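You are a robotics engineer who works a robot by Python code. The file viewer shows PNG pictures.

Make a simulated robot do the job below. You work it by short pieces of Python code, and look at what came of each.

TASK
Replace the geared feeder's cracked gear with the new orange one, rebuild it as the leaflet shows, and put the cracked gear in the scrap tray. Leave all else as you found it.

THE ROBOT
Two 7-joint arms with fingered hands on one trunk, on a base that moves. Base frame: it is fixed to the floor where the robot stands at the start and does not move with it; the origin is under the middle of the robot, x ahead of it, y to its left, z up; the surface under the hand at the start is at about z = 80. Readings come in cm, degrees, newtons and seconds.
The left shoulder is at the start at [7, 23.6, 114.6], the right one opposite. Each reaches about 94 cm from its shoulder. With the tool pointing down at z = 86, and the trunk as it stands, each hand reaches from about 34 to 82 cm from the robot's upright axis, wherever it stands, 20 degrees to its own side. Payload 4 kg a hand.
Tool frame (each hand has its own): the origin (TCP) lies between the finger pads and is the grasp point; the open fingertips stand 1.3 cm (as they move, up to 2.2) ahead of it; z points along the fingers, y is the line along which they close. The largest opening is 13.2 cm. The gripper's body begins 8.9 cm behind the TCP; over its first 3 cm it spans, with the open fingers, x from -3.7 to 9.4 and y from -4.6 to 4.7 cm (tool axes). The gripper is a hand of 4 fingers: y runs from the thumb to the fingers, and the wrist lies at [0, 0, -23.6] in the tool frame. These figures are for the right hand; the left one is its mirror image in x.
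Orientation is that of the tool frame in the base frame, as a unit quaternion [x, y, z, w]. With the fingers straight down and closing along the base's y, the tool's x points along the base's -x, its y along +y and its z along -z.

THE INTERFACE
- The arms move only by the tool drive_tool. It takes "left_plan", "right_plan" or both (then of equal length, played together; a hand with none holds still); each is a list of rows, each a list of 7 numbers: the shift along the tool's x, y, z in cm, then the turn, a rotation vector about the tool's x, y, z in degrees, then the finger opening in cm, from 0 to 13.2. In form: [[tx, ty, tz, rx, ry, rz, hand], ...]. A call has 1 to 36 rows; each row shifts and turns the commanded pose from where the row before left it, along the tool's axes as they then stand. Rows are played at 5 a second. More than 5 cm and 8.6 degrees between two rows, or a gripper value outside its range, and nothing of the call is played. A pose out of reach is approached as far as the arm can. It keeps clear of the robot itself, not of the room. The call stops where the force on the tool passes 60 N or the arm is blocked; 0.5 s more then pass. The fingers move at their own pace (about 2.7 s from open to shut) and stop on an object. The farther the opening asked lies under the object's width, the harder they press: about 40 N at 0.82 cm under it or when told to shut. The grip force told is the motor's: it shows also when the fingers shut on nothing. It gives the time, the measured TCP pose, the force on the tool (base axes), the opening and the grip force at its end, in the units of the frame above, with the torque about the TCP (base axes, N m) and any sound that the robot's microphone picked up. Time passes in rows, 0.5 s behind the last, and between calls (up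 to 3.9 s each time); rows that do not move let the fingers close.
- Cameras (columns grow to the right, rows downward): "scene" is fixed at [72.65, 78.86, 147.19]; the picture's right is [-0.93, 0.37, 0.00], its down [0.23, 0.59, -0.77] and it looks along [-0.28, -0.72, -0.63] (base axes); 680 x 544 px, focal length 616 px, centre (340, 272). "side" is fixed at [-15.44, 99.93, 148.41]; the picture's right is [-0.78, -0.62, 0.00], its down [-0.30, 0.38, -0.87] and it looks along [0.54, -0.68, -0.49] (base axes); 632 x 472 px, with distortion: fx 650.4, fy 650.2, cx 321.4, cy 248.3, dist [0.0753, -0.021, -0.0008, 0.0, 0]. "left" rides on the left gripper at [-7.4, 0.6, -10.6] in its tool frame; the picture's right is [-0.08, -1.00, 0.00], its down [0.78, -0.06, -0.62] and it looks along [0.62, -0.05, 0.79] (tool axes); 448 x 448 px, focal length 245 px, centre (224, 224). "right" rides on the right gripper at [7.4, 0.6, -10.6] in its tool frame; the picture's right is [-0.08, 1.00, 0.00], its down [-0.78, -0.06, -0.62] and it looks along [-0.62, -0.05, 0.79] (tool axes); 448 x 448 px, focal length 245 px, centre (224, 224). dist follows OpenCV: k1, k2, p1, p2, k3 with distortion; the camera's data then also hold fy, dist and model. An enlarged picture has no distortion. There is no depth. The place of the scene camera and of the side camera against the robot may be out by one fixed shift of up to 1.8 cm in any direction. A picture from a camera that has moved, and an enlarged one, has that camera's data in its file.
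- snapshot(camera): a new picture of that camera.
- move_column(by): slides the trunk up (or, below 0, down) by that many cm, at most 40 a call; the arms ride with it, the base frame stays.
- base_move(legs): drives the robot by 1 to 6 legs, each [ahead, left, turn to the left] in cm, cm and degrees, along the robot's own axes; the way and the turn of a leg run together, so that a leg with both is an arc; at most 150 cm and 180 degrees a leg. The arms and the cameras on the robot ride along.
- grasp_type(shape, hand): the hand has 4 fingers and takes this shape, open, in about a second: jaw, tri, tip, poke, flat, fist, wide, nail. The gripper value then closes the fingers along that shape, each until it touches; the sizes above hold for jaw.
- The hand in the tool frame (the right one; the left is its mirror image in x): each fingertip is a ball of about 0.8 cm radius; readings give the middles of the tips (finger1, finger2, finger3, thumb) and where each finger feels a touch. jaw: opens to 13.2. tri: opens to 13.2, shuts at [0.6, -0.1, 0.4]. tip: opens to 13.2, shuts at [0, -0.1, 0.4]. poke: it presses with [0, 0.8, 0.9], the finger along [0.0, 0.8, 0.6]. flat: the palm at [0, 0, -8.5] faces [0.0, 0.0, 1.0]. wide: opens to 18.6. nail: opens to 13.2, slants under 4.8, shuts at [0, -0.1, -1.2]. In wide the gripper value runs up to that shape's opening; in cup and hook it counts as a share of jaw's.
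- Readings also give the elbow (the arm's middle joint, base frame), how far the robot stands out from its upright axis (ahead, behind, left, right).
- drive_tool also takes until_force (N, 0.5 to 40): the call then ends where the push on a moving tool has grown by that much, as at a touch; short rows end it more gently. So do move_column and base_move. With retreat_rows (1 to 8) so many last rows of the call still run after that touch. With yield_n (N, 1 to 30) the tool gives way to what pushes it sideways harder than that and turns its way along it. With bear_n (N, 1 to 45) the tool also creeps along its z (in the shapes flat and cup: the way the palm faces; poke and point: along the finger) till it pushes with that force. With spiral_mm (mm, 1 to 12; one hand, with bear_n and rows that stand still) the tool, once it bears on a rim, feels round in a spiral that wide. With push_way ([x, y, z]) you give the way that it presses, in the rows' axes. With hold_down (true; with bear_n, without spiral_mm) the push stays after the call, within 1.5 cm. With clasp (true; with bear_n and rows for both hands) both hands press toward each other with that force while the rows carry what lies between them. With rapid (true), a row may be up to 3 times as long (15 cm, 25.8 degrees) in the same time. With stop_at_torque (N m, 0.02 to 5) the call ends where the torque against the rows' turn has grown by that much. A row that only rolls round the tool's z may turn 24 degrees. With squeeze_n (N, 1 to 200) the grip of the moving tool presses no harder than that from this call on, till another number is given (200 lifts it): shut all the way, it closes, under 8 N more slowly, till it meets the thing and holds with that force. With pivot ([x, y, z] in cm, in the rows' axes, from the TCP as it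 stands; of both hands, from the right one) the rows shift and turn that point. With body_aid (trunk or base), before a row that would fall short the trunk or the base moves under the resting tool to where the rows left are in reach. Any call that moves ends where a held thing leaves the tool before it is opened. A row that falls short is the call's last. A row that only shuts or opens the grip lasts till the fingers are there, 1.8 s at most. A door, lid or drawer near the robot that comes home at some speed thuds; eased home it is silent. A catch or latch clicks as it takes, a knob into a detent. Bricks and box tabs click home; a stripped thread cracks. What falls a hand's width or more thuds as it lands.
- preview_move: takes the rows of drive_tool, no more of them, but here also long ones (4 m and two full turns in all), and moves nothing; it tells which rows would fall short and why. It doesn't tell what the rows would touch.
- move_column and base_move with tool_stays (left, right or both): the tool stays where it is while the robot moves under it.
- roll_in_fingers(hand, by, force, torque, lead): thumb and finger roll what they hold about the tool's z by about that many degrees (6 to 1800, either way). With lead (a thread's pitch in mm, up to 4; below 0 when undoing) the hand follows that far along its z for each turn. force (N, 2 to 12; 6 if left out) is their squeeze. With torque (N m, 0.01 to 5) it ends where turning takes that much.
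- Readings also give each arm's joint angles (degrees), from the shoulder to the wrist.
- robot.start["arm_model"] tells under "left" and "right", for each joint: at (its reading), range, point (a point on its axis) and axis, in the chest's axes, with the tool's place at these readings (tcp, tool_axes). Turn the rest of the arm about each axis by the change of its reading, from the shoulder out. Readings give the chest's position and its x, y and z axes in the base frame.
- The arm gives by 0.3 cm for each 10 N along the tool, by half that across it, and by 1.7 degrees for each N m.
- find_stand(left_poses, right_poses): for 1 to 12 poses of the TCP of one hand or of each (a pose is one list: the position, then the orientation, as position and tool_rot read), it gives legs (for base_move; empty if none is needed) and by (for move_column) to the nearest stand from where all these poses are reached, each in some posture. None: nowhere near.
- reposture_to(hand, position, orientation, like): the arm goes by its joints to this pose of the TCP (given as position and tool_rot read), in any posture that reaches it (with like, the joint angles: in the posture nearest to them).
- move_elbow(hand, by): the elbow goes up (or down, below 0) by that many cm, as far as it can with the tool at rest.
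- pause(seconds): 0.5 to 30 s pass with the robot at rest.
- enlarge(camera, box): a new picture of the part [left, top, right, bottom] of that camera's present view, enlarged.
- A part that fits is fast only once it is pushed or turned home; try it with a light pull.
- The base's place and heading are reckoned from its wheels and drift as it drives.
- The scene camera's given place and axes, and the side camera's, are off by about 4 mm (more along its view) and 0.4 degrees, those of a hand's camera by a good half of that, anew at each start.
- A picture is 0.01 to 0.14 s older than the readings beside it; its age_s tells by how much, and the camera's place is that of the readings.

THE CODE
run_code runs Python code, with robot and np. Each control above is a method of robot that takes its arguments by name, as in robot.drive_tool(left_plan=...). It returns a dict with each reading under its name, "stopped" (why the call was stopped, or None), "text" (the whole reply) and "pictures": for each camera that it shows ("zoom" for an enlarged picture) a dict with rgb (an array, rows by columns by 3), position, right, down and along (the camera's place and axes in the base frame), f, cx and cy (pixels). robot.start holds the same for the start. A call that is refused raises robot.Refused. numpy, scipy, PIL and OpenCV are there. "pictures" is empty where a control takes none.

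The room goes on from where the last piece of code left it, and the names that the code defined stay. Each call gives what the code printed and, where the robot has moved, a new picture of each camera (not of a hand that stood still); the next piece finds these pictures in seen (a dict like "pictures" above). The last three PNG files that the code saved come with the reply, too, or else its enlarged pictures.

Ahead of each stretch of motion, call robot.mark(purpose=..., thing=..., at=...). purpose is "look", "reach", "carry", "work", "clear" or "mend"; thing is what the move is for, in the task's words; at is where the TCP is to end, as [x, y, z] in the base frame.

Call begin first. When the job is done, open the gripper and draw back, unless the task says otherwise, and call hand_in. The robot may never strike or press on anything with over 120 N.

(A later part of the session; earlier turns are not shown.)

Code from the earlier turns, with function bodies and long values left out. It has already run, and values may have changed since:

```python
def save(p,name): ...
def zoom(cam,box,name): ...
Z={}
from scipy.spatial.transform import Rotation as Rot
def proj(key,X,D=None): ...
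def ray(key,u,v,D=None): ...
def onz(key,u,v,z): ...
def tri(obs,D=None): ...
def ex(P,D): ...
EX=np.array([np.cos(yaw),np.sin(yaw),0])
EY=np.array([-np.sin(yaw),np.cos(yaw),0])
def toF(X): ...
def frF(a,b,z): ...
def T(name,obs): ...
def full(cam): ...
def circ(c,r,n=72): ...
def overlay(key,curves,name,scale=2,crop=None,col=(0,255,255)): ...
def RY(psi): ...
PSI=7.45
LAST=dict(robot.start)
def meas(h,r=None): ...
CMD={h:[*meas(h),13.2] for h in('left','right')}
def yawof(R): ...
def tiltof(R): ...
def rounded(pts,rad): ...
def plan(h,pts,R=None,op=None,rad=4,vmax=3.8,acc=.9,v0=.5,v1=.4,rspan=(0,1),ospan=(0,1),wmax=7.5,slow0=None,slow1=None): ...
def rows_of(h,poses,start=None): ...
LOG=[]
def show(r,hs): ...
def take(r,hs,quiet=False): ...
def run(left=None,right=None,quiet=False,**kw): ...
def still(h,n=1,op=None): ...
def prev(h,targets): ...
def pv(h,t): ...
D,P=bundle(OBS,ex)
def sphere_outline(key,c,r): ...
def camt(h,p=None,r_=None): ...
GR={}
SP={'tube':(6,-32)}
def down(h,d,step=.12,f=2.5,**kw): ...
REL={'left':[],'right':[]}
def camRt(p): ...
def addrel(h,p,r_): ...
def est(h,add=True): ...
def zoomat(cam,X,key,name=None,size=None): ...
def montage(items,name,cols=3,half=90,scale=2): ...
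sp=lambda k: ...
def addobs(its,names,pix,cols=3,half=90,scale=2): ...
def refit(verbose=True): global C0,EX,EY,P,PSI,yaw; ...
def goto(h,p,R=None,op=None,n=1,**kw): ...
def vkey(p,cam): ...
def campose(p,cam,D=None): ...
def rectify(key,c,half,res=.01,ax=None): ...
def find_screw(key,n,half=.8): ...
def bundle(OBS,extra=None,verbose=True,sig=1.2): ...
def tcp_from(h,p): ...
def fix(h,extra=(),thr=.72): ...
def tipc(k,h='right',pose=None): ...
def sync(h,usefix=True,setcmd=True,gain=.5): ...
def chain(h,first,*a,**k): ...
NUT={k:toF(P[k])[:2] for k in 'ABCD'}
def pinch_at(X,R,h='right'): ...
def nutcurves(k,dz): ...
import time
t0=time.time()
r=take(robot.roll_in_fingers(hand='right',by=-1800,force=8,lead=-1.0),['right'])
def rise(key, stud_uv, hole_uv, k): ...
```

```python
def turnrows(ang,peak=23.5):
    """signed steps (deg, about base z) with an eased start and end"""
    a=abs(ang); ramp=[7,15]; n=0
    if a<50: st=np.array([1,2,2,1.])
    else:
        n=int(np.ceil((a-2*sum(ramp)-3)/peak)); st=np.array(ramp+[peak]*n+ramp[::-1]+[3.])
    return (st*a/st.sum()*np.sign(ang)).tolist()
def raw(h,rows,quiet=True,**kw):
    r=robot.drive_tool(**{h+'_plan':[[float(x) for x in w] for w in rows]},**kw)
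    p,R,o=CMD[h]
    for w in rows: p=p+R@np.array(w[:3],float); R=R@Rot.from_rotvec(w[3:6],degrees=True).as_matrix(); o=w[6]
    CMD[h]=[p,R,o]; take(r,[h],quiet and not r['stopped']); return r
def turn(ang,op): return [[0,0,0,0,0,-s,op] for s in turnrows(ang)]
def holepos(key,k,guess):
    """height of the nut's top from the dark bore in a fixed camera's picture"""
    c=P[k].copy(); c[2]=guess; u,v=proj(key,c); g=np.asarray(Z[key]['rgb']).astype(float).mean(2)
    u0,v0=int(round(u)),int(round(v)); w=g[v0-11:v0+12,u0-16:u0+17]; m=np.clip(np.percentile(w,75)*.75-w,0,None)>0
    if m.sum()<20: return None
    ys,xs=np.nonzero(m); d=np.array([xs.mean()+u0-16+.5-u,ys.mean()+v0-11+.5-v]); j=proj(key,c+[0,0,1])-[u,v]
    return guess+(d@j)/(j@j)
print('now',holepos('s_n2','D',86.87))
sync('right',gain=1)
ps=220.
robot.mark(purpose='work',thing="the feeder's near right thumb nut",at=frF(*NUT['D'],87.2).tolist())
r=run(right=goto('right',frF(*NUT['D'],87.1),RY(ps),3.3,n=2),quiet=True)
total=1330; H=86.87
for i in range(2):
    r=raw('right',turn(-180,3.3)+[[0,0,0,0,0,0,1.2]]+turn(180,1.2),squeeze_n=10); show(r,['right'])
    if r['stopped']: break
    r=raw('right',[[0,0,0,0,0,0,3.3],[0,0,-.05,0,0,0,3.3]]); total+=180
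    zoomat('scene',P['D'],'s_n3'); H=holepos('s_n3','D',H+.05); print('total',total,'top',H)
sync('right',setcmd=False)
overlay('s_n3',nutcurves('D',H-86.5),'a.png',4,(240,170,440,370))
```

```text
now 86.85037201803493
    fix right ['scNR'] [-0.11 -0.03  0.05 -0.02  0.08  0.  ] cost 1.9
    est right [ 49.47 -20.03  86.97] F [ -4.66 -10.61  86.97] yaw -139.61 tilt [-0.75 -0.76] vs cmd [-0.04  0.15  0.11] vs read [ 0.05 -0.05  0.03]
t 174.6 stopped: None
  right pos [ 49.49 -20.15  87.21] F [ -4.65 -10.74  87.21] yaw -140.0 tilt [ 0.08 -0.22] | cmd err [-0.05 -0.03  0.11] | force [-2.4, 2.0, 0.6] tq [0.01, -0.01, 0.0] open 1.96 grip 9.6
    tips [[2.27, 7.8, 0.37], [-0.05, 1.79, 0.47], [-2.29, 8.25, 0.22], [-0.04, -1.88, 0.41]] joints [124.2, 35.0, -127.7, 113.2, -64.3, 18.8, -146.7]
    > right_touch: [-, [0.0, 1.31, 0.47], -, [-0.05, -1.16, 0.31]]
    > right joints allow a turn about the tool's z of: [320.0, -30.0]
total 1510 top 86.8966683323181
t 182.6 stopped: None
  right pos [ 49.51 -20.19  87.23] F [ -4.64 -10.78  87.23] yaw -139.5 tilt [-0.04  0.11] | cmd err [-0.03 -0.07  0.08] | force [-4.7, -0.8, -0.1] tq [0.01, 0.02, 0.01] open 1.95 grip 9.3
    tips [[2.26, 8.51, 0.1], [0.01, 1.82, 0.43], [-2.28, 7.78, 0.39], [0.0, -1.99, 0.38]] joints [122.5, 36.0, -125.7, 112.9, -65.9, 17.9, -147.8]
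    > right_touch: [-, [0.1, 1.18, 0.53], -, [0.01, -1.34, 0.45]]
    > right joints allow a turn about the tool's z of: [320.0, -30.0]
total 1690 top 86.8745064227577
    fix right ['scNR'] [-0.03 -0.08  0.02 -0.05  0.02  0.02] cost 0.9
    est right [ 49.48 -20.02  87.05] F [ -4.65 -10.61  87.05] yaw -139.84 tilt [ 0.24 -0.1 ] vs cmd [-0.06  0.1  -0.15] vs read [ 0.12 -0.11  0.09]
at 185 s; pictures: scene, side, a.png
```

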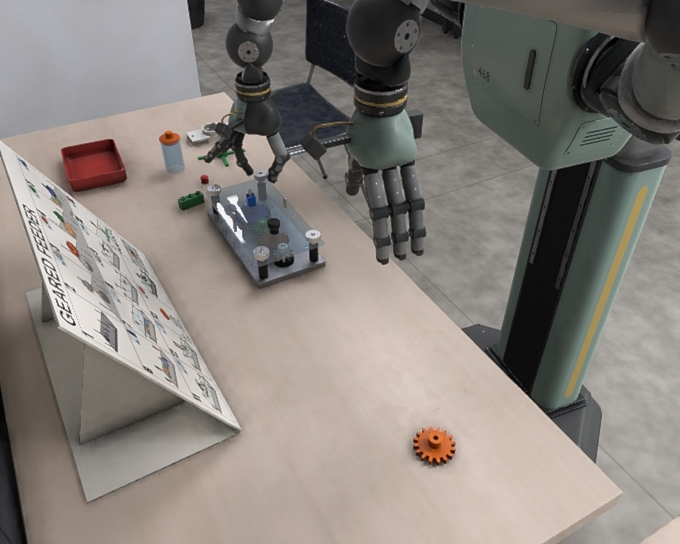

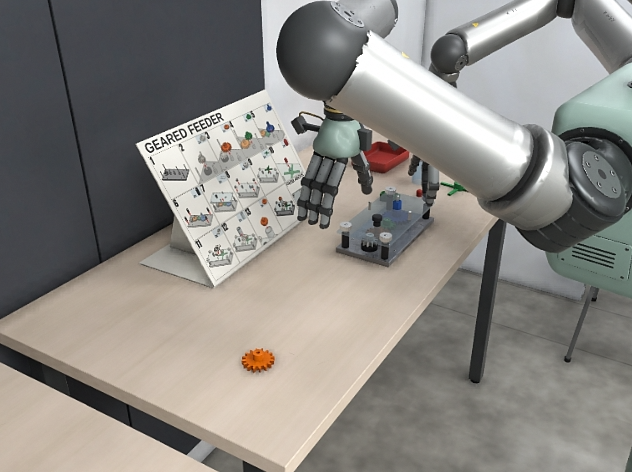

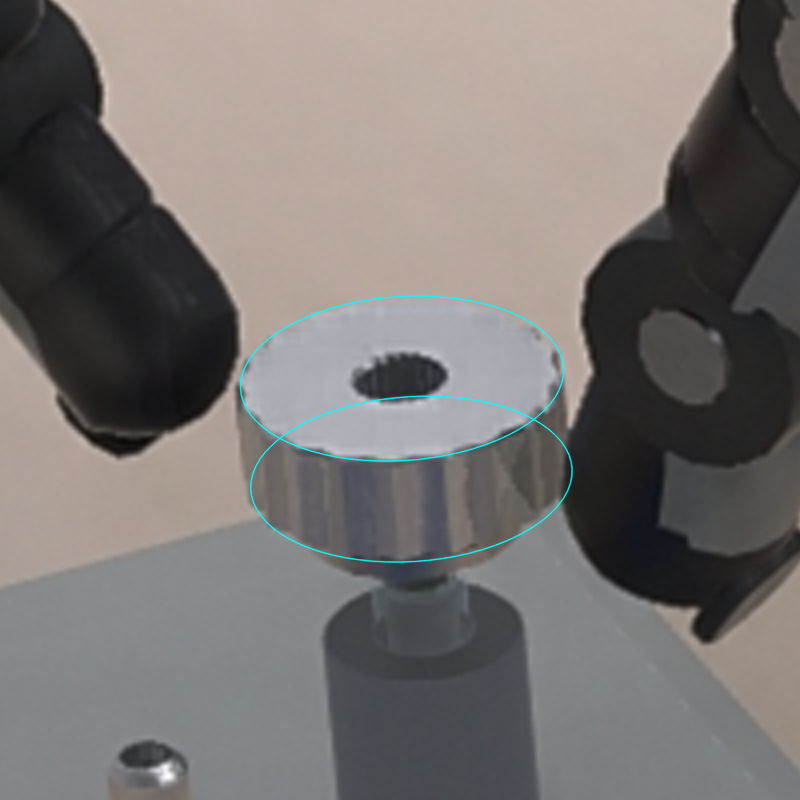

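```python
def up(h,d,step=.15,f=5,**kw):
    p,R,o=CMD[h]; n=int(np.ceil(d/step))
    return run(**{h:[[p+[0,0,d*(i+1)/n],R,o] for i in range(n)]},until_force=f,**kw)
SP['D']=(-12,-16.5); SP['C']=(-3,-20)
robot.mark(purpose='carry',thing="the feeder's near right thumb nut",at=frF(*SP['D'],81.5).tolist())
r=run(right=still('right',1,1.2),squeeze_n=10,quiet=True)
r=up('right',1.4,.28,6)
if not r['stopped']:
    zoomat('scene',P['D'],'s_x','a.png')
    t=CMD['right'][0]
    pl=plan('right',[t+[0,0,1.5],frF(*SP['D'],88.5),frF(*SP['D'],82.1)],rad=[1.2,3.5],v0=.6)
    r=run(right=pl)
    if not r['stopped']: r=down('right',1.0,.13,1.5)
    zoomat('right',CMD['right'][0],'r_x','b.png',110)
```

```text
t 187.9 stopped: None
  right pos [ 49.65 -19.99  88.48] F [ -4.47 -10.6   88.48] yaw -139.8 tilt [0.36 0.01] | cmd err [ 0.11  0.13 -0.12] | force [0.4, -0.9, -1.0] tq [-0.01, 0.0, 0.02] open 1.94 grip 10.0
    tips [[2.21, 7.83, 0.4], [0.04, 1.77, 0.47], [-2.37, 7.73, 0.4], [0.01, -1.98, 0.4]] joints [123.9, 36.1, -124.9, 113.1, -67.1, 19.1, -147.6]
    > right_touch: [-, [-0.01, 1.23, 0.44], -, [0.0, -1.25, 0.41]]
    > right joints allow a turn about the tool's z of: [320.0, -30.0]
t 189.9 stopped: None
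  right pos [ 42.87 -26.68  82.02] F [-12.07 -16.35  82.02] yaw -139.9 tilt [ 0.25 -0.03] | cmd err [-0.08  0.14 -0.08] | force [1.6, 0.7, -0.8] tq [0.02, -0.03, 0.02] open 1.94 grip 10.1
    tips [[2.21, 7.83, 0.4], [0.04, 1.77, 0.47], [-2.37, 7.73, 0.4], [0.01, -1.98, 0.4]] joints [118.2, 51.0, -128.4, 125.3, -67.2, 5.0, -150.7]
    > right_touch: [-, [-0.01, 1.28, 0.55], -, [-0.06, -1.17, 0.38]]
    > right joints allow a turn about the tool's z of: [320.0, -20.0]
t 191.9 stopped: stopped in row 7 (right hand): the force on the tool changed by as much as was asked; the commanded pose now lies on the row's line, as far along as the tool got
  right pos [ 42.99 -26.63  81.47] F [-11.94 -16.32  81.47] yaw -139.9 tilt [0.36 0.01] | cmd err [0.04 0.19 0.37] | force [0.2, 0.5, -0.2] tq [0.02, -0.04, -0.02] open 1.94 grip 10.1
    tips [[2.21, 7.83, 0.4], [0.04, 1.77, 0.47], [-2.37, 7.73, 0.4], [0.01, -1.98, 0.4]] joints [117.4, 51.1, -128.7, 124.9, -66.8, 4.1, -151.1]
    > right_touch: [-, [-0.03, 1.24, 0.53], -, [0.01, -1.19, 0.37]]
    > right joints allow a turn about the tool's z of: [320.0, -20.0]
    > stopped in row 7 (right hand): the force on the tool changed by as much as was asked; the commanded pose now lies on the row's line, as far along as the tool got
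    est right [ 43.02 -26.69  81.46] F [-11.92 -16.38  81.46] yaw -139.75 tilt [ 0.14 -0.05] vs cmd [0.07 0.13 0.36] vs read [ 0.03 -0.06 -0.01]
at 192 s; pictures: scene, right, side, a.png, b.png
```

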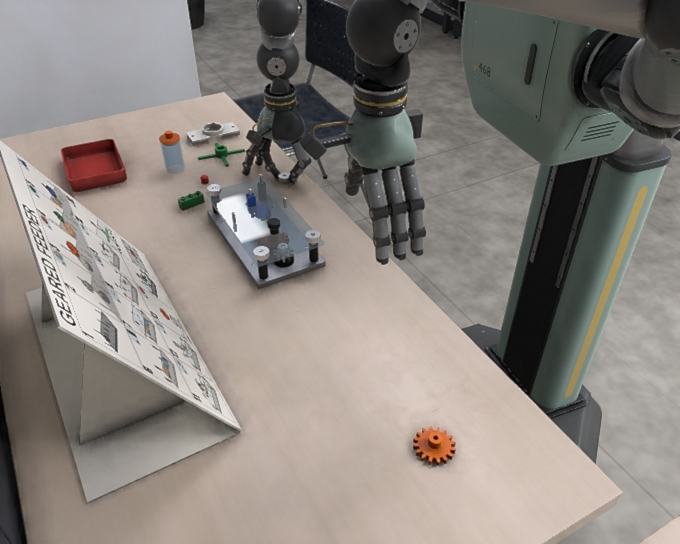

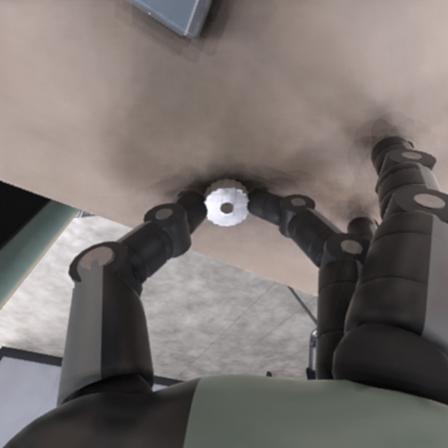

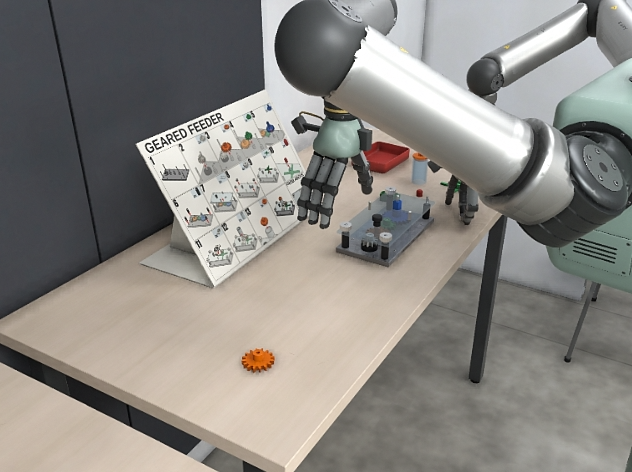

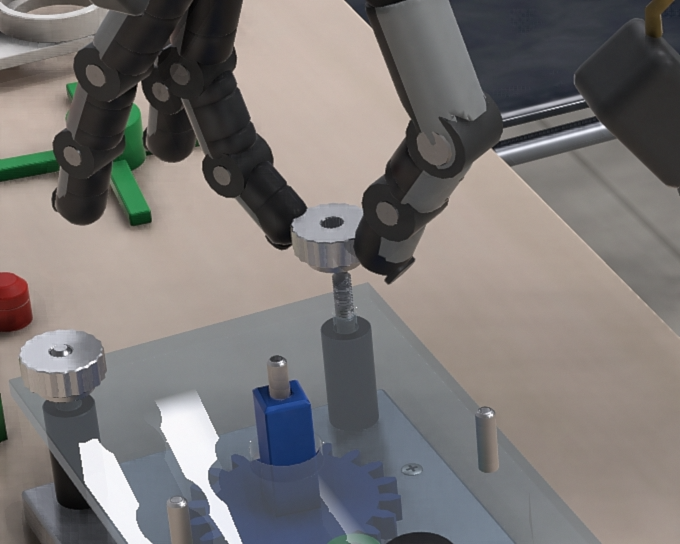

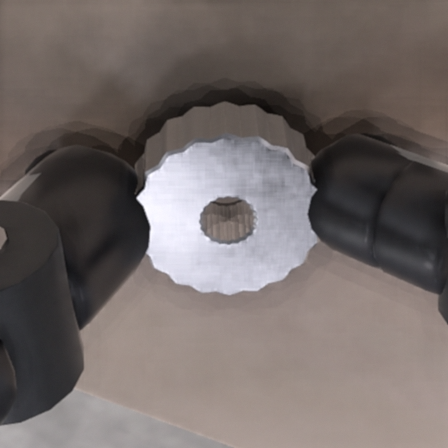

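```python
t,R,_=CMD['right']; GR['D_down']=[t.copy(),R.copy()]
robot.mark(purpose='clear',thing="the feeder's near right thumb nut",at=(t+[0,0,9]).tolist())
r=run(right=chain('right',[[t+[0,0,.03],R,2.8],[t+[0,0,.1],R,3.5]],[t+[0,0,6],t+[1.5,.7,9.5]],op=6,rad=3),quiet=True)
r=take(robot.grasp_type(shape='jaw',hand='right'),['right'],True); CMD['right'][2]=13.2
robot.mark(purpose='reach',thing="the feeder's far right thumb nut",at=frF(*NUT['C'],86.8).tolist())
pl=plan('right',[frF(*NUT['C'],92),frF(*NUT['C'],88.5)],RY(125),3.7,rad=2.5,rspan=(0,.95),ospan=(0,.6),wmax=8.3)
print(len(pl)); r=run(right=pl); sync('right')
zoomat('scene',P['C'],'s_x','a.png'); zoomat('right',P['C'],'r_x','b.png',130)
```

```text
14
t 199.2 stopped: None
  right pos [ 58.76 -19.15  88.68] F [  4.67 -10.95  88.68] yaw 124.8 tilt [-0.16 -0.3 ] | cmd err [ 0.1  -0.22  0.18] | force [-0.1, -0.3, -0.4] tq [-0.01, -0.01, 0.02] open 3.55 grip 0.1
    tips [[2.33, 2.6, 0.44], [-0.02, 2.59, 0.52], [-2.32, 2.68, 0.52], [0.04, -2.82, 0.41]] joints [114.2, 27.6, -119.9, 88.6, -72.6, 21.6, -66.1]
    > right joints allow a turn about the tool's z of: [240.0, -110.0]
    fix right ['scNL', 'scFL'] [ 0.03  0.04 -0.02  0.01 -0.   -0.08] cost 1.4
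    est right [ 58.78 -19.21  88.61] F [  4.67 -11.01  88.61] yaw 124.84 tilt [-0.12 -0.15] vs cmd [ 0.11 -0.29  0.11] vs read [ 0.02 -0.06 -0.07]
at 199 s; pictures: scene, right, side, a.png, b.png
```

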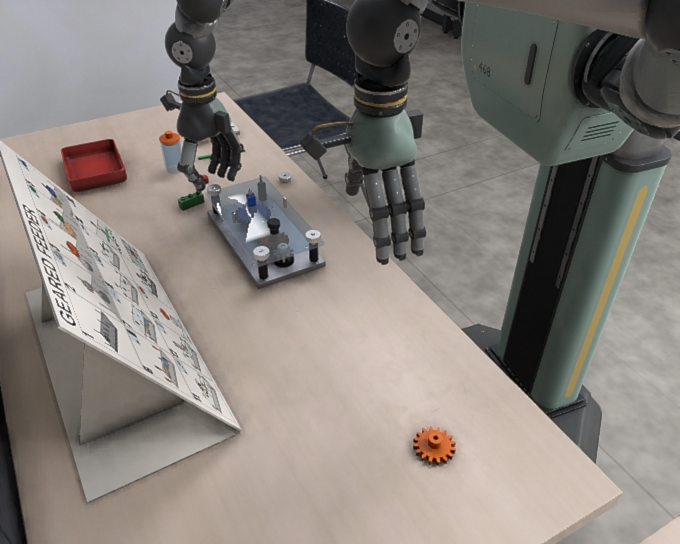

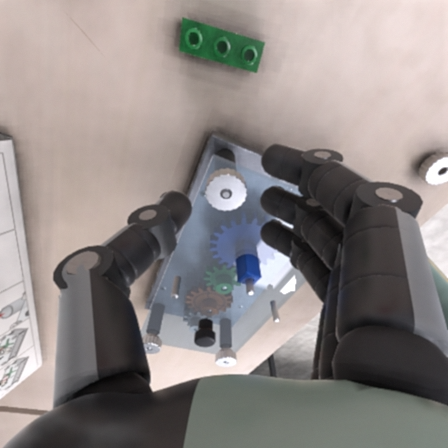

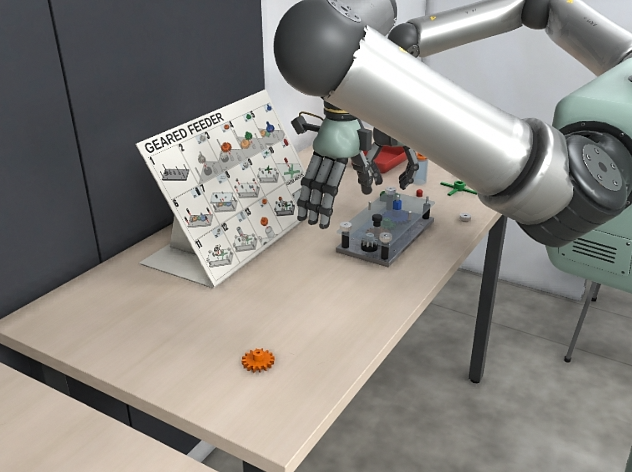

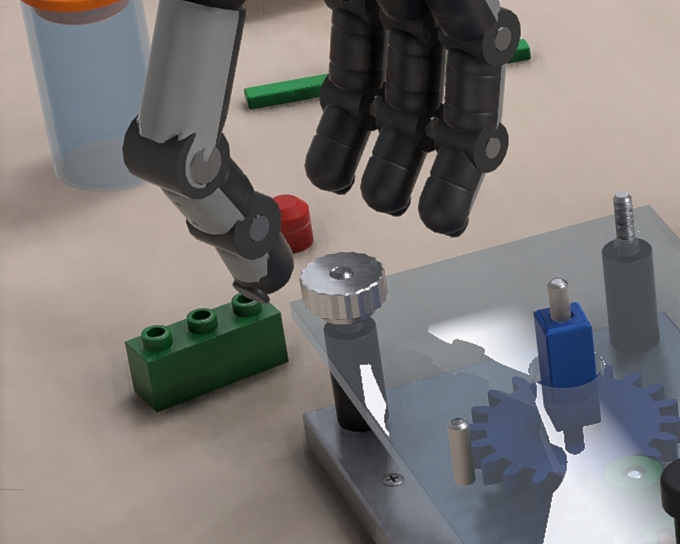

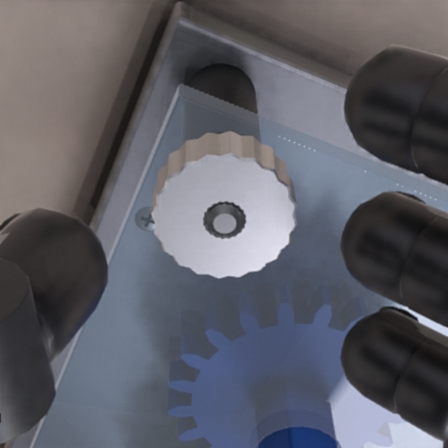

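```python
OPEN=3.5
def stroke(h,back,fwd,dz=0.,opened=True,shut=1.2,**kw):
    rows=([] if opened else [[0,0,0,0,0,0,OPEN]])
    b=turn(back,OPEN) if back else []
    if b: b[0][2]=-dz
    rows+=b+[[0,0,0,0,0,0,shut]]+turn(fwd,shut)
    assert len(rows)<=36,len(rows)
    return raw(h,rows,**kw)
def brief(h,tag=''):
    p,R=meas(h); print(tag,'F',toF(p),'yaw %.1f'%yawof(R),'tilt',tiltof(R),'force',LAST[h+'_contact_force'],'tq',LAST[h+'_ft_torque'],'grip',LAST[h+'_finger_force'],'open',LAST[h+'_opening'],'j7',LAST[h+'_joint angles'][6],LAST['stopped'],[l for l in LAST['text'].splitlines() if 'heard' in l or h+'_touch' in l])
print(len(turnrows(308)))
tgt=frF(*NUT['C'],86.8)
r=run(right=plan('right',[tgt+[0,0,.9],tgt],RY(125),OPEN,rad=.3,v0=.5,v1=.25,vmax=.5),until_force=3,quiet=True); brief('right')
assert not r['stopped']
robot.mark(purpose='work',thing="the feeder's far right thumb nut",at=tgt.tolist())
r=stroke('right',-220,308,squeeze_n=12); show(r,['right'])
sync('right',setcmd=False)
zoomat('scene',P['C'],'s_x','a.png'); zoomat('right',P['C'],'r_x','b.png',130)
```

```text
17
 F [  4.59 -10.54  86.64] yaw 124.8 tilt [-0.1   0.05] force [-0.3, -0.1, -0.1] tq [-0.01, -0.02, 0.01] grip 0.1 open 3.59 j7 -65.3 None []
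t 207.9 stopped: None
  right pos [ 58.51 -18.64  86.84] F [  4.49 -10.41  86.84] yaw -147.4 tilt [0.3  0.21] | cmd err [-0.15  0.29  0.04] | force [1.1, 2.4, 1.1] tq [-0.02, -0.02, -0.01] open 1.9 grip 11.6
    tips [[2.32, 1.1, 0.34], [-0.01, 1.94, 0.49], [-2.25, 1.11, 0.29], [0.0, -1.65, 0.36]] joints [118.3, 24.7, -130.1, 91.6, -61.5, 24.3, -148.6]
    > right_touch: [-, [-0.14, 1.49, 0.5], -, [-0.12, -0.95, 0.36]]
    > right joints allow a turn about the tool's z of: [330.0, -30.0]
    fix right ['scFR'] [ 0.01 -0.12 -0.   -0.07 -0.    0.03] cost 1.9
    est right [ 58.61 -18.69  86.78] F [  4.58 -10.47  86.78] yaw -147.27 tilt [0.41 0.13] vs cmd [-0.06  0.24 -0.02] vs read [ 0.1  -0.05 -0.06]
at 208 s; pictures: scene, right, side, a.png, b.png
```

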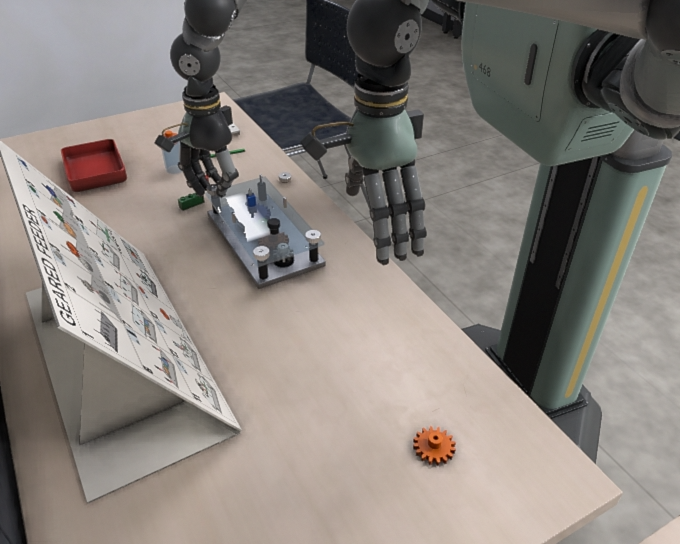

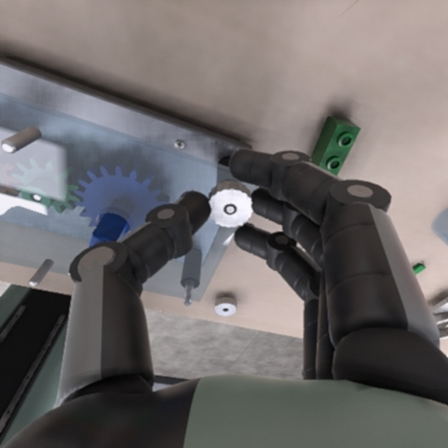

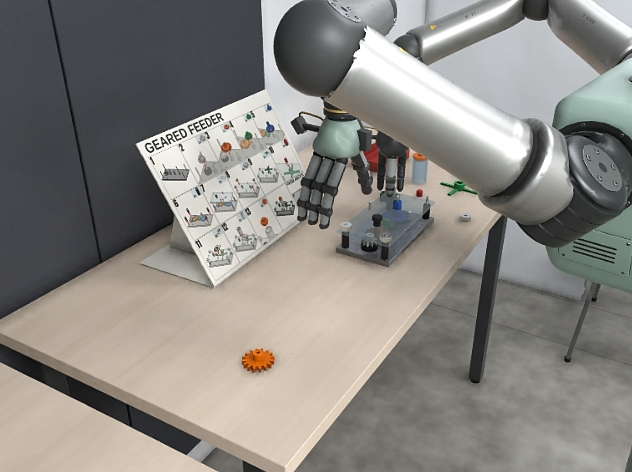

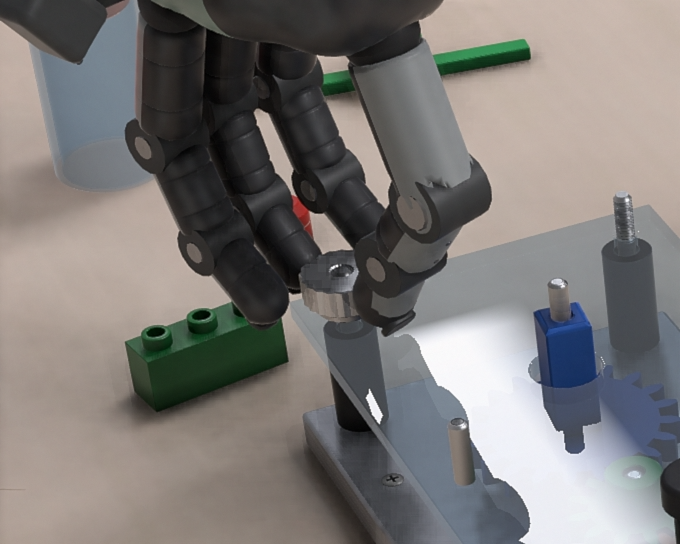

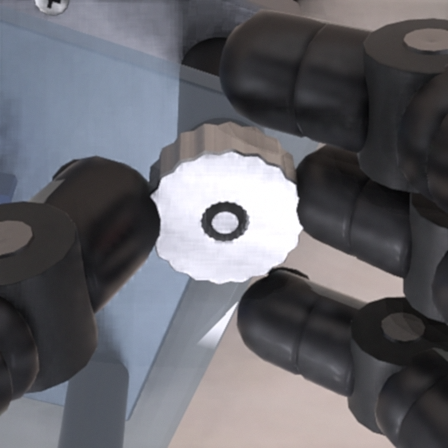

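```python
def stroke(h,back,fwd,shift=(0,0,0),opened=False,shut=1.2,**kw):
    rows=([] if opened else [[0,0,0,0,0,0,OPEN]])
    b=turn(back,OPEN) if back else []
    if b: b[0][:3]=(CMD[h][1].T@np.asarray(shift,float)).tolist()
    rows+=b+[[0,0,0,0,0,0,shut]]+turn(fwd,shut)
    assert len(rows)<=36,len(rows)
    return raw(h,rows,**kw)
corr=-.18*EY+.02*EX
for i in range(4):
    r=stroke('right',-308,308,shift=np.array([0,0,.08])+(corr if i==0 else 0)); brief('right',i)
    if i==0: CMD['right'][0]-=corr
    if r['stopped']: break
    zoomat('right',P['C'],'r_c%d'%i,None)
sync('right',setcmd=False)
montage([('r_c%d'%i,P['C']) for i in range(4)],'a.png',cols=4,half=130,scale=1)
zoomat('scene',P['C'],'s_x','b.png')
```

```text
0 F [  4.43 -10.54  86.92] yaw -146.8 tilt [-0.13  0.44] force [-2.0, 6.3, 0.8] tq [-0.02, -0.02, -0.01] grip 12.1 open 1.79 j7 -149.3 None ['right_touch: [-, [-0.01, 1.34, 0.63], -, [0.11, -1.13, 0.24]]']
1 F [  4.4  -10.49  86.93] yaw -147.4 tilt [0.01 0.36] force [-1.3, 3.2, -0.1] tq [-0.01, -0.01, -0.03] grip 11.7 open 1.8 j7 -148.8 None ['right_touch: [-, [-0.04, 1.42, 0.44], -, [0.14, -1.03, 0.31]]']
2 F [  4.36 -10.64  87.02] yaw -147.1 tilt [0.08 0.14] force [-1.6, 2.2, -0.6] tq [-0.01, -0.01, 0.0] grip 11.5 open 1.83 j7 -148.8 None ['right_touch: [-, [-0.06, 1.42, 0.58], -, [0.13, -1.07, 0.34]]']
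3 F [  4.58 -10.55  87.24] yaw -146.9 tilt [-0.02  0.47] force [-0.4, 3.9, 0.2] tq [0.03, 0.0, -0.02] grip 11.4 open 1.82 j7 -150.6 None ['right_touch: [-, [0.0, 1.42, 0.59], -, [0.01, -1.0, 0.3]]']
    fix right ['scFR'] [-0.06  0.02  0.02  0.01  0.04 -0.  ] cost 0.5
    est right [ 58.61 -18.83  87.2 ] F [  4.56 -10.61  87.2 ] yaw -146.82 tilt [-0.13  0.54] vs cmd [-0.05  0.1   0.08] vs read [-0.01 -0.06 -0.04]
at 247 s; pictures: scene, right, side, a.png, b.png
```

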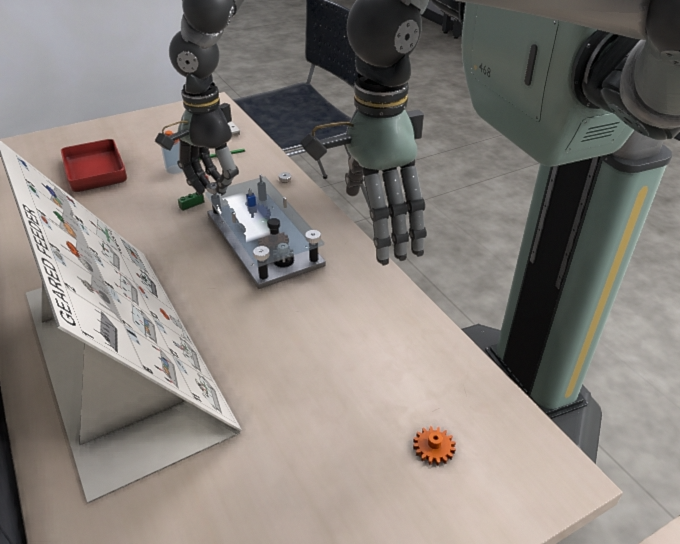

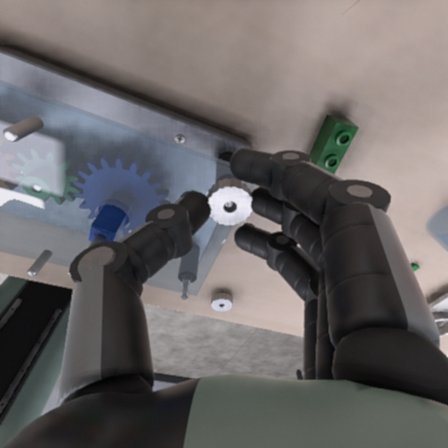

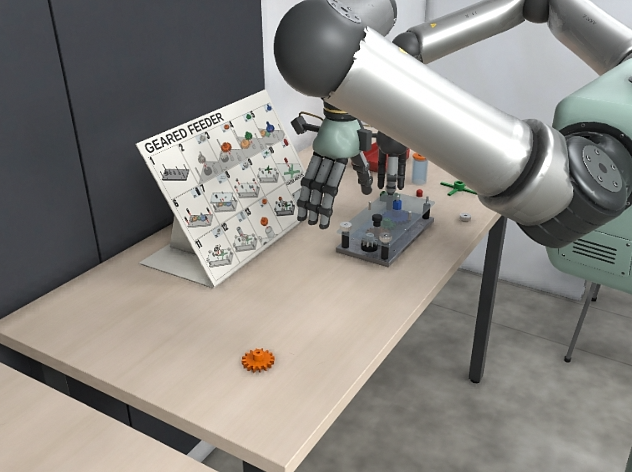

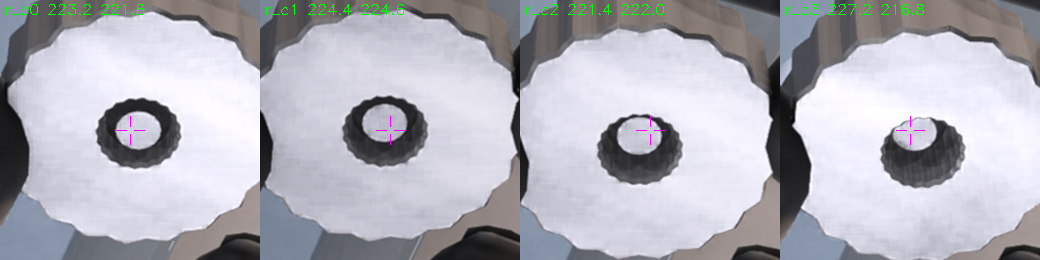

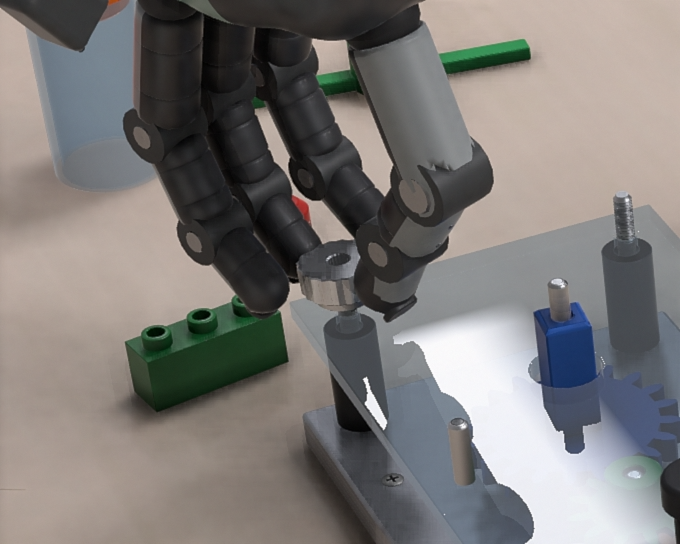

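```python
def park_nut(h,k,name):
    robot.mark(purpose='carry',thing=name,at=frF(*SP[k],81.5).tolist())
    r=up(h,1.4,.28,6,quiet=True); brief(h,'lift')
    if r['stopped']: return r
    t=CMD[h][0]
    r=run(**{h:plan(h,[t+[0,0,1.5],frF(*SP[k],88.8),frF(*SP[k],82.1)],rad=[1.2,3.5],v0=.6)},quiet=True); brief(h,'over')
    if not r['stopped']: r=down(h,1.0,.13,1.5,quiet=True); brief(h,'down')
    GR[k+'_down']=[CMD[h][0].copy(),CMD[h][1].copy()]
    return r
r=park_nut('right','C',"the feeder's far right thumb nut")
zoomat('right',CMD['right'][0],'r_x','a.png',130)
```

```text
lift F [  4.42 -10.66  88.39] yaw -147.2 tilt [0.01 0.36] force [-0.3, -1.0, -0.8] tq [-0.02, -0.04, -0.03] grip 12.1 open 1.65 j7 -150.7 None ['right_touch: [-, [0.0, 1.48, 0.64], -, [-0.02, -1.0, 0.34]]']
over F [ -3.33 -19.91  81.97] yaw -147.4 tilt [-0.1   0.33] force [0.9, -0.2, -0.4] tq [0.0, 0.02, -0.04] grip 11.9 open 1.58 j7 -156.4 None ['right_touch: [-, [-0.03, 1.57, 0.61], -, [0.03, -1.09, 0.3]]']
    est right [ 52.2  -29.02  81.61] F [ -3.11 -19.88  81.61] yaw -147.24 tilt [-0.07  0.25] vs cmd [-0.13  0.1   0.51] vs read [ 0.11 -0.08  0.02]
down F [ -3.22 -19.79  81.59] yaw -147.4 tilt [0.01 0.36] force [0.5, -0.2, 0.1] tq [-0.03, -0.03, -0.01] grip 11.5 open 1.58 j7 -156.2 stopped in row 5 (right hand): the force on the tool changed by as much as was asked; the commanded pose now lies on the row's line, as far along as the tool got ['right_touch: [-, [0.05, 1.48, 0.55], -, [0.03, -0.94, 0.22]]']
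at 252 s; pictures: scene, right, side, a.png
```

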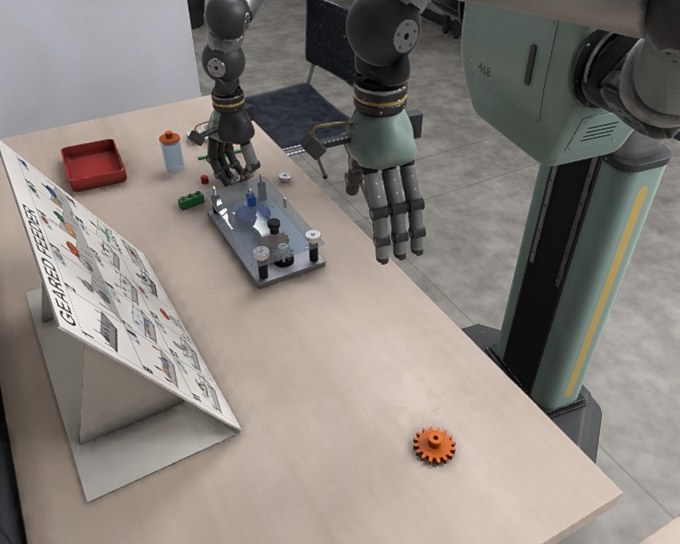

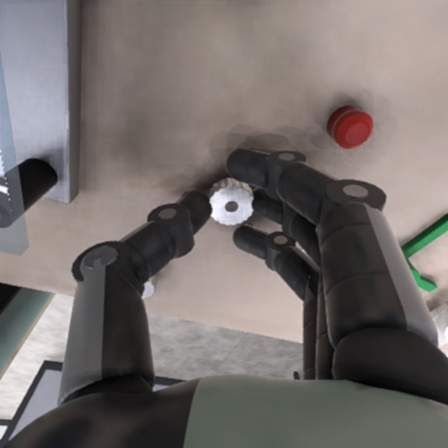

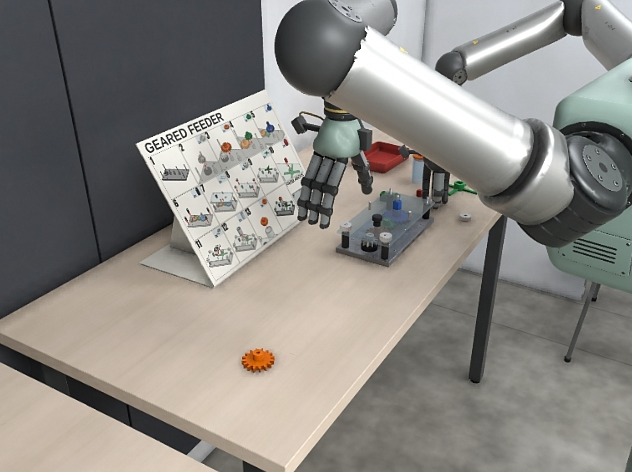

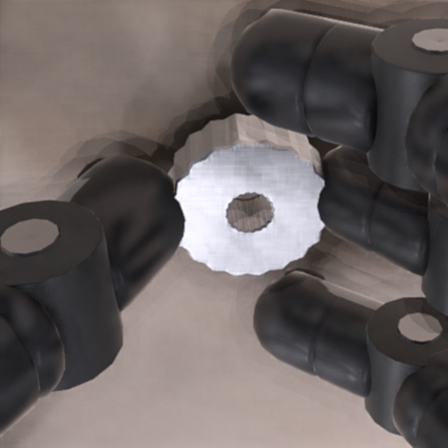

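```python
t,R,_=CMD['right']
WAIT=frF(-1,-18,93)
robot.mark(purpose='clear',thing="the feeder's far right thumb nut",at=WAIT.tolist())
r=run(right=[[t+[0,0,.03],R,2.8],[t+[0,0,.1],R,3.5]],quiet=True)
Z['r_CT']=zoomat('right',t-[0,0,.3],'r_CT'); zoomat('scene',frF(-5,-20,81),'s_nutsR',None,130)
pr=plan('right',[np.r_[t[:2],89],WAIT],RY(PSI+90),13.2,rad=3,rspan=(.1,1),ospan=(.35,1),wmax=8.3)
for l in LOG[-3:]: addrel('left',robot.snapshot(camera='left')['pictures']['left'],l)
REL['left']=REL['left'][:2]
t,R=est('left'); m=np.mean([l['left_position'] for l in LOG],0); print(t,m,np.std([l['left_position'] for l in LOG],0))
CMD['left'][0]=np.mean([l['left_position'] for l in LOG[-10:]],0); CMD['left'][1]=Rot.from_quat([l['left_tool_rot'] for l in LOG]).mean().as_matrix()
robot.mark(purpose='reach',thing="the feeder's near left thumb nut",at=frF(*NUT['A'],86.8).tolist())
pl=plan('left',[frF(*NUT['A'],94.5),frF(*NUT['A'],88.5)],RY(-35),3.7,rad=4,rspan=(0,.8),ospan=(0,.6),vmax=2.6,slow1=(1.5,.6))
print(len(pl),len(pr)); r=run(left=pl,right=pr); sync('left',setcmd=False); sync('right',setcmd=False)
its=[]
for n in ['A','B','pinN','pinF','axle','D']:
    zoomat('left',P[n],'l3'+n); its.append(('l3'+n,P[n]))
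montage(its,'a.png')
```

```text
[ 44.32  19.52 101.24] [ 44.45  19.51 101.15] [0.08 0.08 0.05]
14 16
t 258.4 stopped: None
  left pos [46.78  1.04 88.48] F [-4.59 10.62 88.48] yaw -35.0 tilt [-0.07  0.14] | cmd err [ 0.02 -0.09 -0.02] | force [0.6, 0.3, 0.5] tq [-0.02, -0.03, 0.0] open 3.69 grip 0.1
    tips [[-2.3, 2.66, 0.51], [0.0, 2.65, 0.45], [2.35, 2.53, 0.53], [0.04, -2.75, 0.46]] joints [120.2, 9.4, -117.0, 106.6, -61.1, 22.4, -119.1]
  right pos [ 54.05 -26.8   92.96] F [ -1.   -17.92  92.96] yaw 97.5 tilt [-0.1   0.24] | cmd err [-0.01  0.08 -0.04] | force [-0.3, 0.4, -0.3] tq [0.02, -0.01, 0.0] open 13.23 grip 0.1
    tips [[2.35, 7.39, 0.51], [0.04, 7.45, 0.44], [-2.28, 7.36, 0.45], [-0.01, -7.48, 0.36]] joints [125.1, 40.6, -124.2, 101.0, -75.1, 23.5, -41.9]
    > left joints allow a turn about the tool's z of: [60.0, -290.0]
    > right joints allow a turn about the tool's z of: [210.0, -130.0]
    fix left ['scNL'] [-0.03 -0.15  0.01 -0.09  0.02  0.03] cost 2.9
    est left [46.79  1.02 88.47] F [-4.59 10.61 88.47] yaw -35.04 tilt [-0.13  0.07] vs cmd [ 0.02 -0.11 -0.03] vs read [ 0.01 -0.02 -0.01]
    fix right ['scNL', 'scFL', 'scFR'] [-0.02  0.02  0.01  0.02  0.01  0.04] cost 0.3
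    est right [ 54.1  -26.88  93.01] F [ -0.96 -18.01  93.01] yaw 97.51 tilt [0.   0.21] vs cmd [ 0.04 -0.01  0.01] vs read [ 0.05 -0.08  0.05]
at 258 s; pictures: scene, right, left, side, a.png
```

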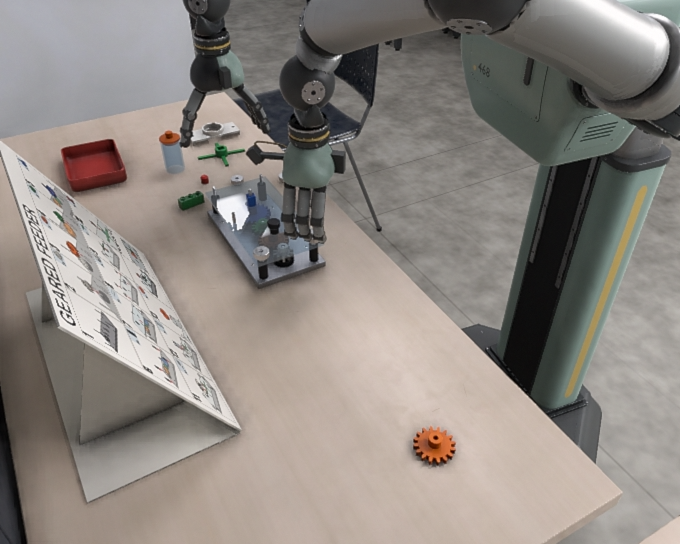

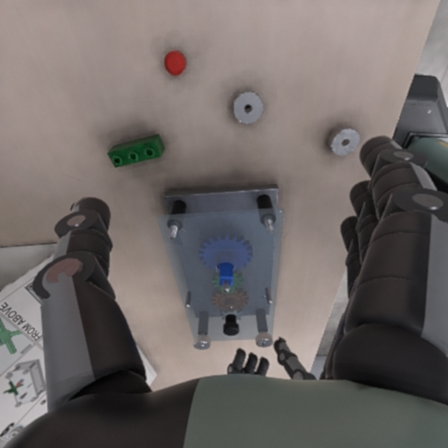

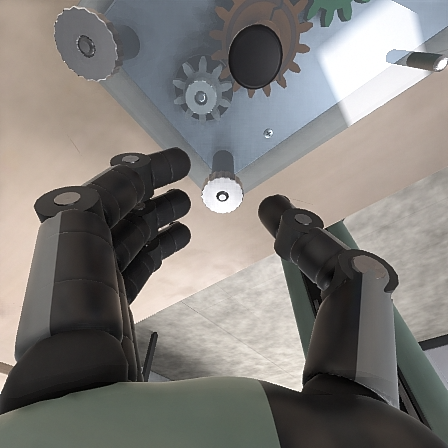

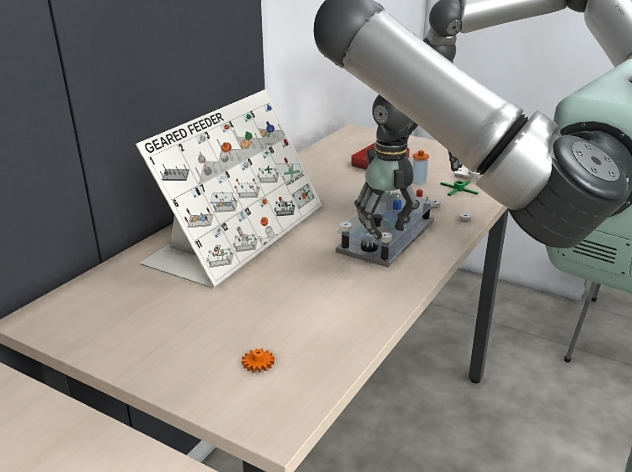

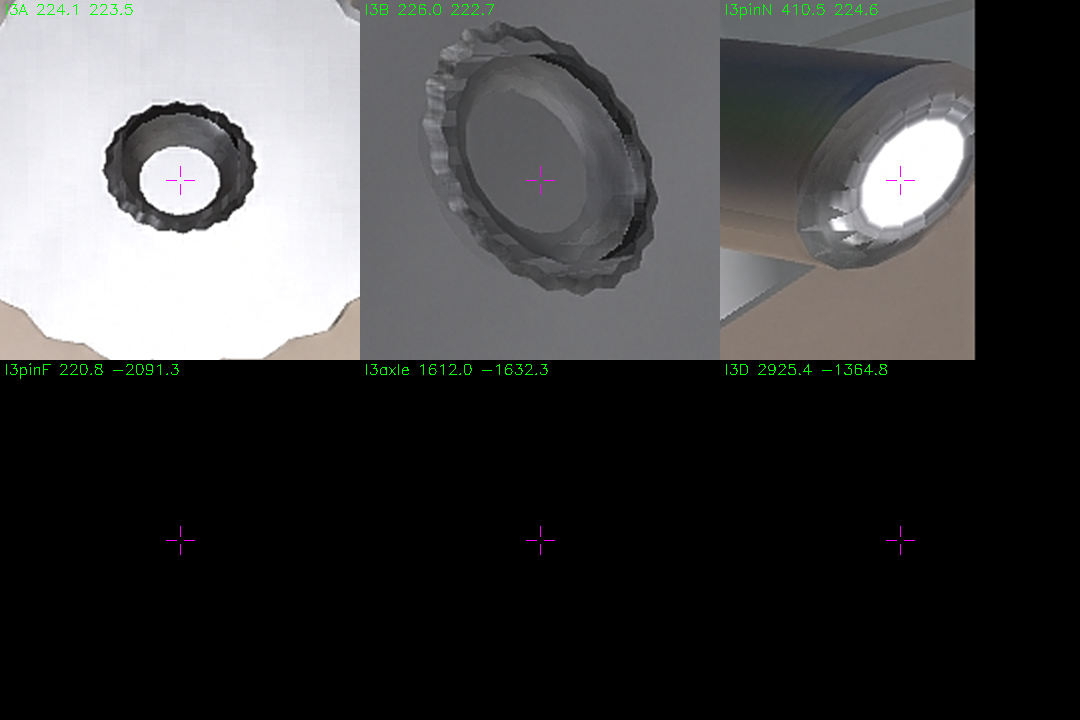

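```python
addobs(its[:3],['A','B','pinN'],[(180,180),(526,160),(912,173)])
CMD['left'][0]+=np.array([.01,-.05,-.01])
tgt=frF(*NUT['A'],86.8)
r=run(left=plan('left',[tgt+[0,0,.9],tgt],RY(-35),OPEN,rad=.3,v0=.5,v1=.25,vmax=.5),until_force=3,quiet=True); brief('left')
assert not r['stopped']
robot.mark(purpose='work',thing="the feeder's near left thumb nut",at=tgt.tolist())
def undo(h,k,first_back,n=5,amt=308):
    for i in range(n):
        r=stroke(h,first_back if i==0 else -amt,amt,shift=[0,0,.08 if i else 0],opened=(i==0),squeeze_n=12); brief(h,i)
        zoomat(h,P[k],'%s_c%d'%(h[0],i)); addrel(h,Z[h[0]+'_now'],LAST)
        if r['stopped'] or np.hypot(*LAST[h+'_contact_force'][:2])>12: break
    montage([('%s_c%d'%(h[0],j),P[k]) for j in range(i+1)],'a.png',cols=5,half=120,scale=1)
    sync(h,setcmd=False)
undo('left','A',-35)
zoomat('scene',P['A'],'s_x','b.png')
```

```text
F [-4.69 10.71 86.81] yaw -35.0 tilt [-0.18  0.18] force [0.3, 0.3, -0.3] tq [-0.01, -0.01, 0.01] grip 0.0 open 3.55 j7 -119.1 None []
0 F [-4.78 10.77 86.8 ] yaw -122.0 tilt [-0.11  0.2 ] force [-5.6, 1.9, 3.2] tq [-0.02, -0.03, -0.05] grip 12.3 open 1.88 j7 150.1 None ['left_touch: [-, [0.01, 1.3, 0.5], -, [0.03, -1.12, 0.25]]']
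1 F [-4.89 10.76 86.89] yaw -121.8 tilt [-0.22  0.4 ] force [-4.7, 3.0, 0.5] tq [0.01, 0.02, -0.05] grip 12.1 open 1.88 j7 150.5 None ['left_touch: [-, [-0.13, 1.35, 0.46], -, [0.01, -1.12, 0.27]]']
2 F [-4.83 10.77 87.03] yaw -121.8 tilt [-0.17  0.3 ] force [-2.2, 1.1, 1.2] tq [0.0, 0.02, -0.03] grip 12.7 open 1.81 j7 150.8 None ['left_touch: [-, [-0.07, 1.32, 0.54], -, [-0.07, -1.08, 0.27]]']
3 F [-4.83 10.77 87.05] yaw -121.8 tilt [0.14 0.21] force [-2.6, 2.3, 1.0] tq [-0.02, 0.0, -0.02] grip 12.0 open 1.93 j7 151.4 None ['left_touch: [-, [-0.03, 1.36, 0.63], -, [0.02, -1.16, 0.23]]']
4 F [-4.9  10.82 87.3 ] yaw -122.0 tilt [0.04 0.16] force [-3.3, 1.4, 1.3] tq [-0.01, -0.02, 0.04] grip 11.4 open 1.78 j7 150.9 None ['left_touch: [-, [0.0, 1.41, 0.56], -, [-0.02, -1.08, 0.31]]']
    est left [46.53  1.16 87.27] F [-4.82 10.78 87.27] yaw -122.07 tilt [0.13 0.3 ] vs cmd [-0.23  0.03  0.15] vs read [ 0.08 -0.03 -0.03]
at 306 s; pictures: scene, left, side, a.png, b.png
```

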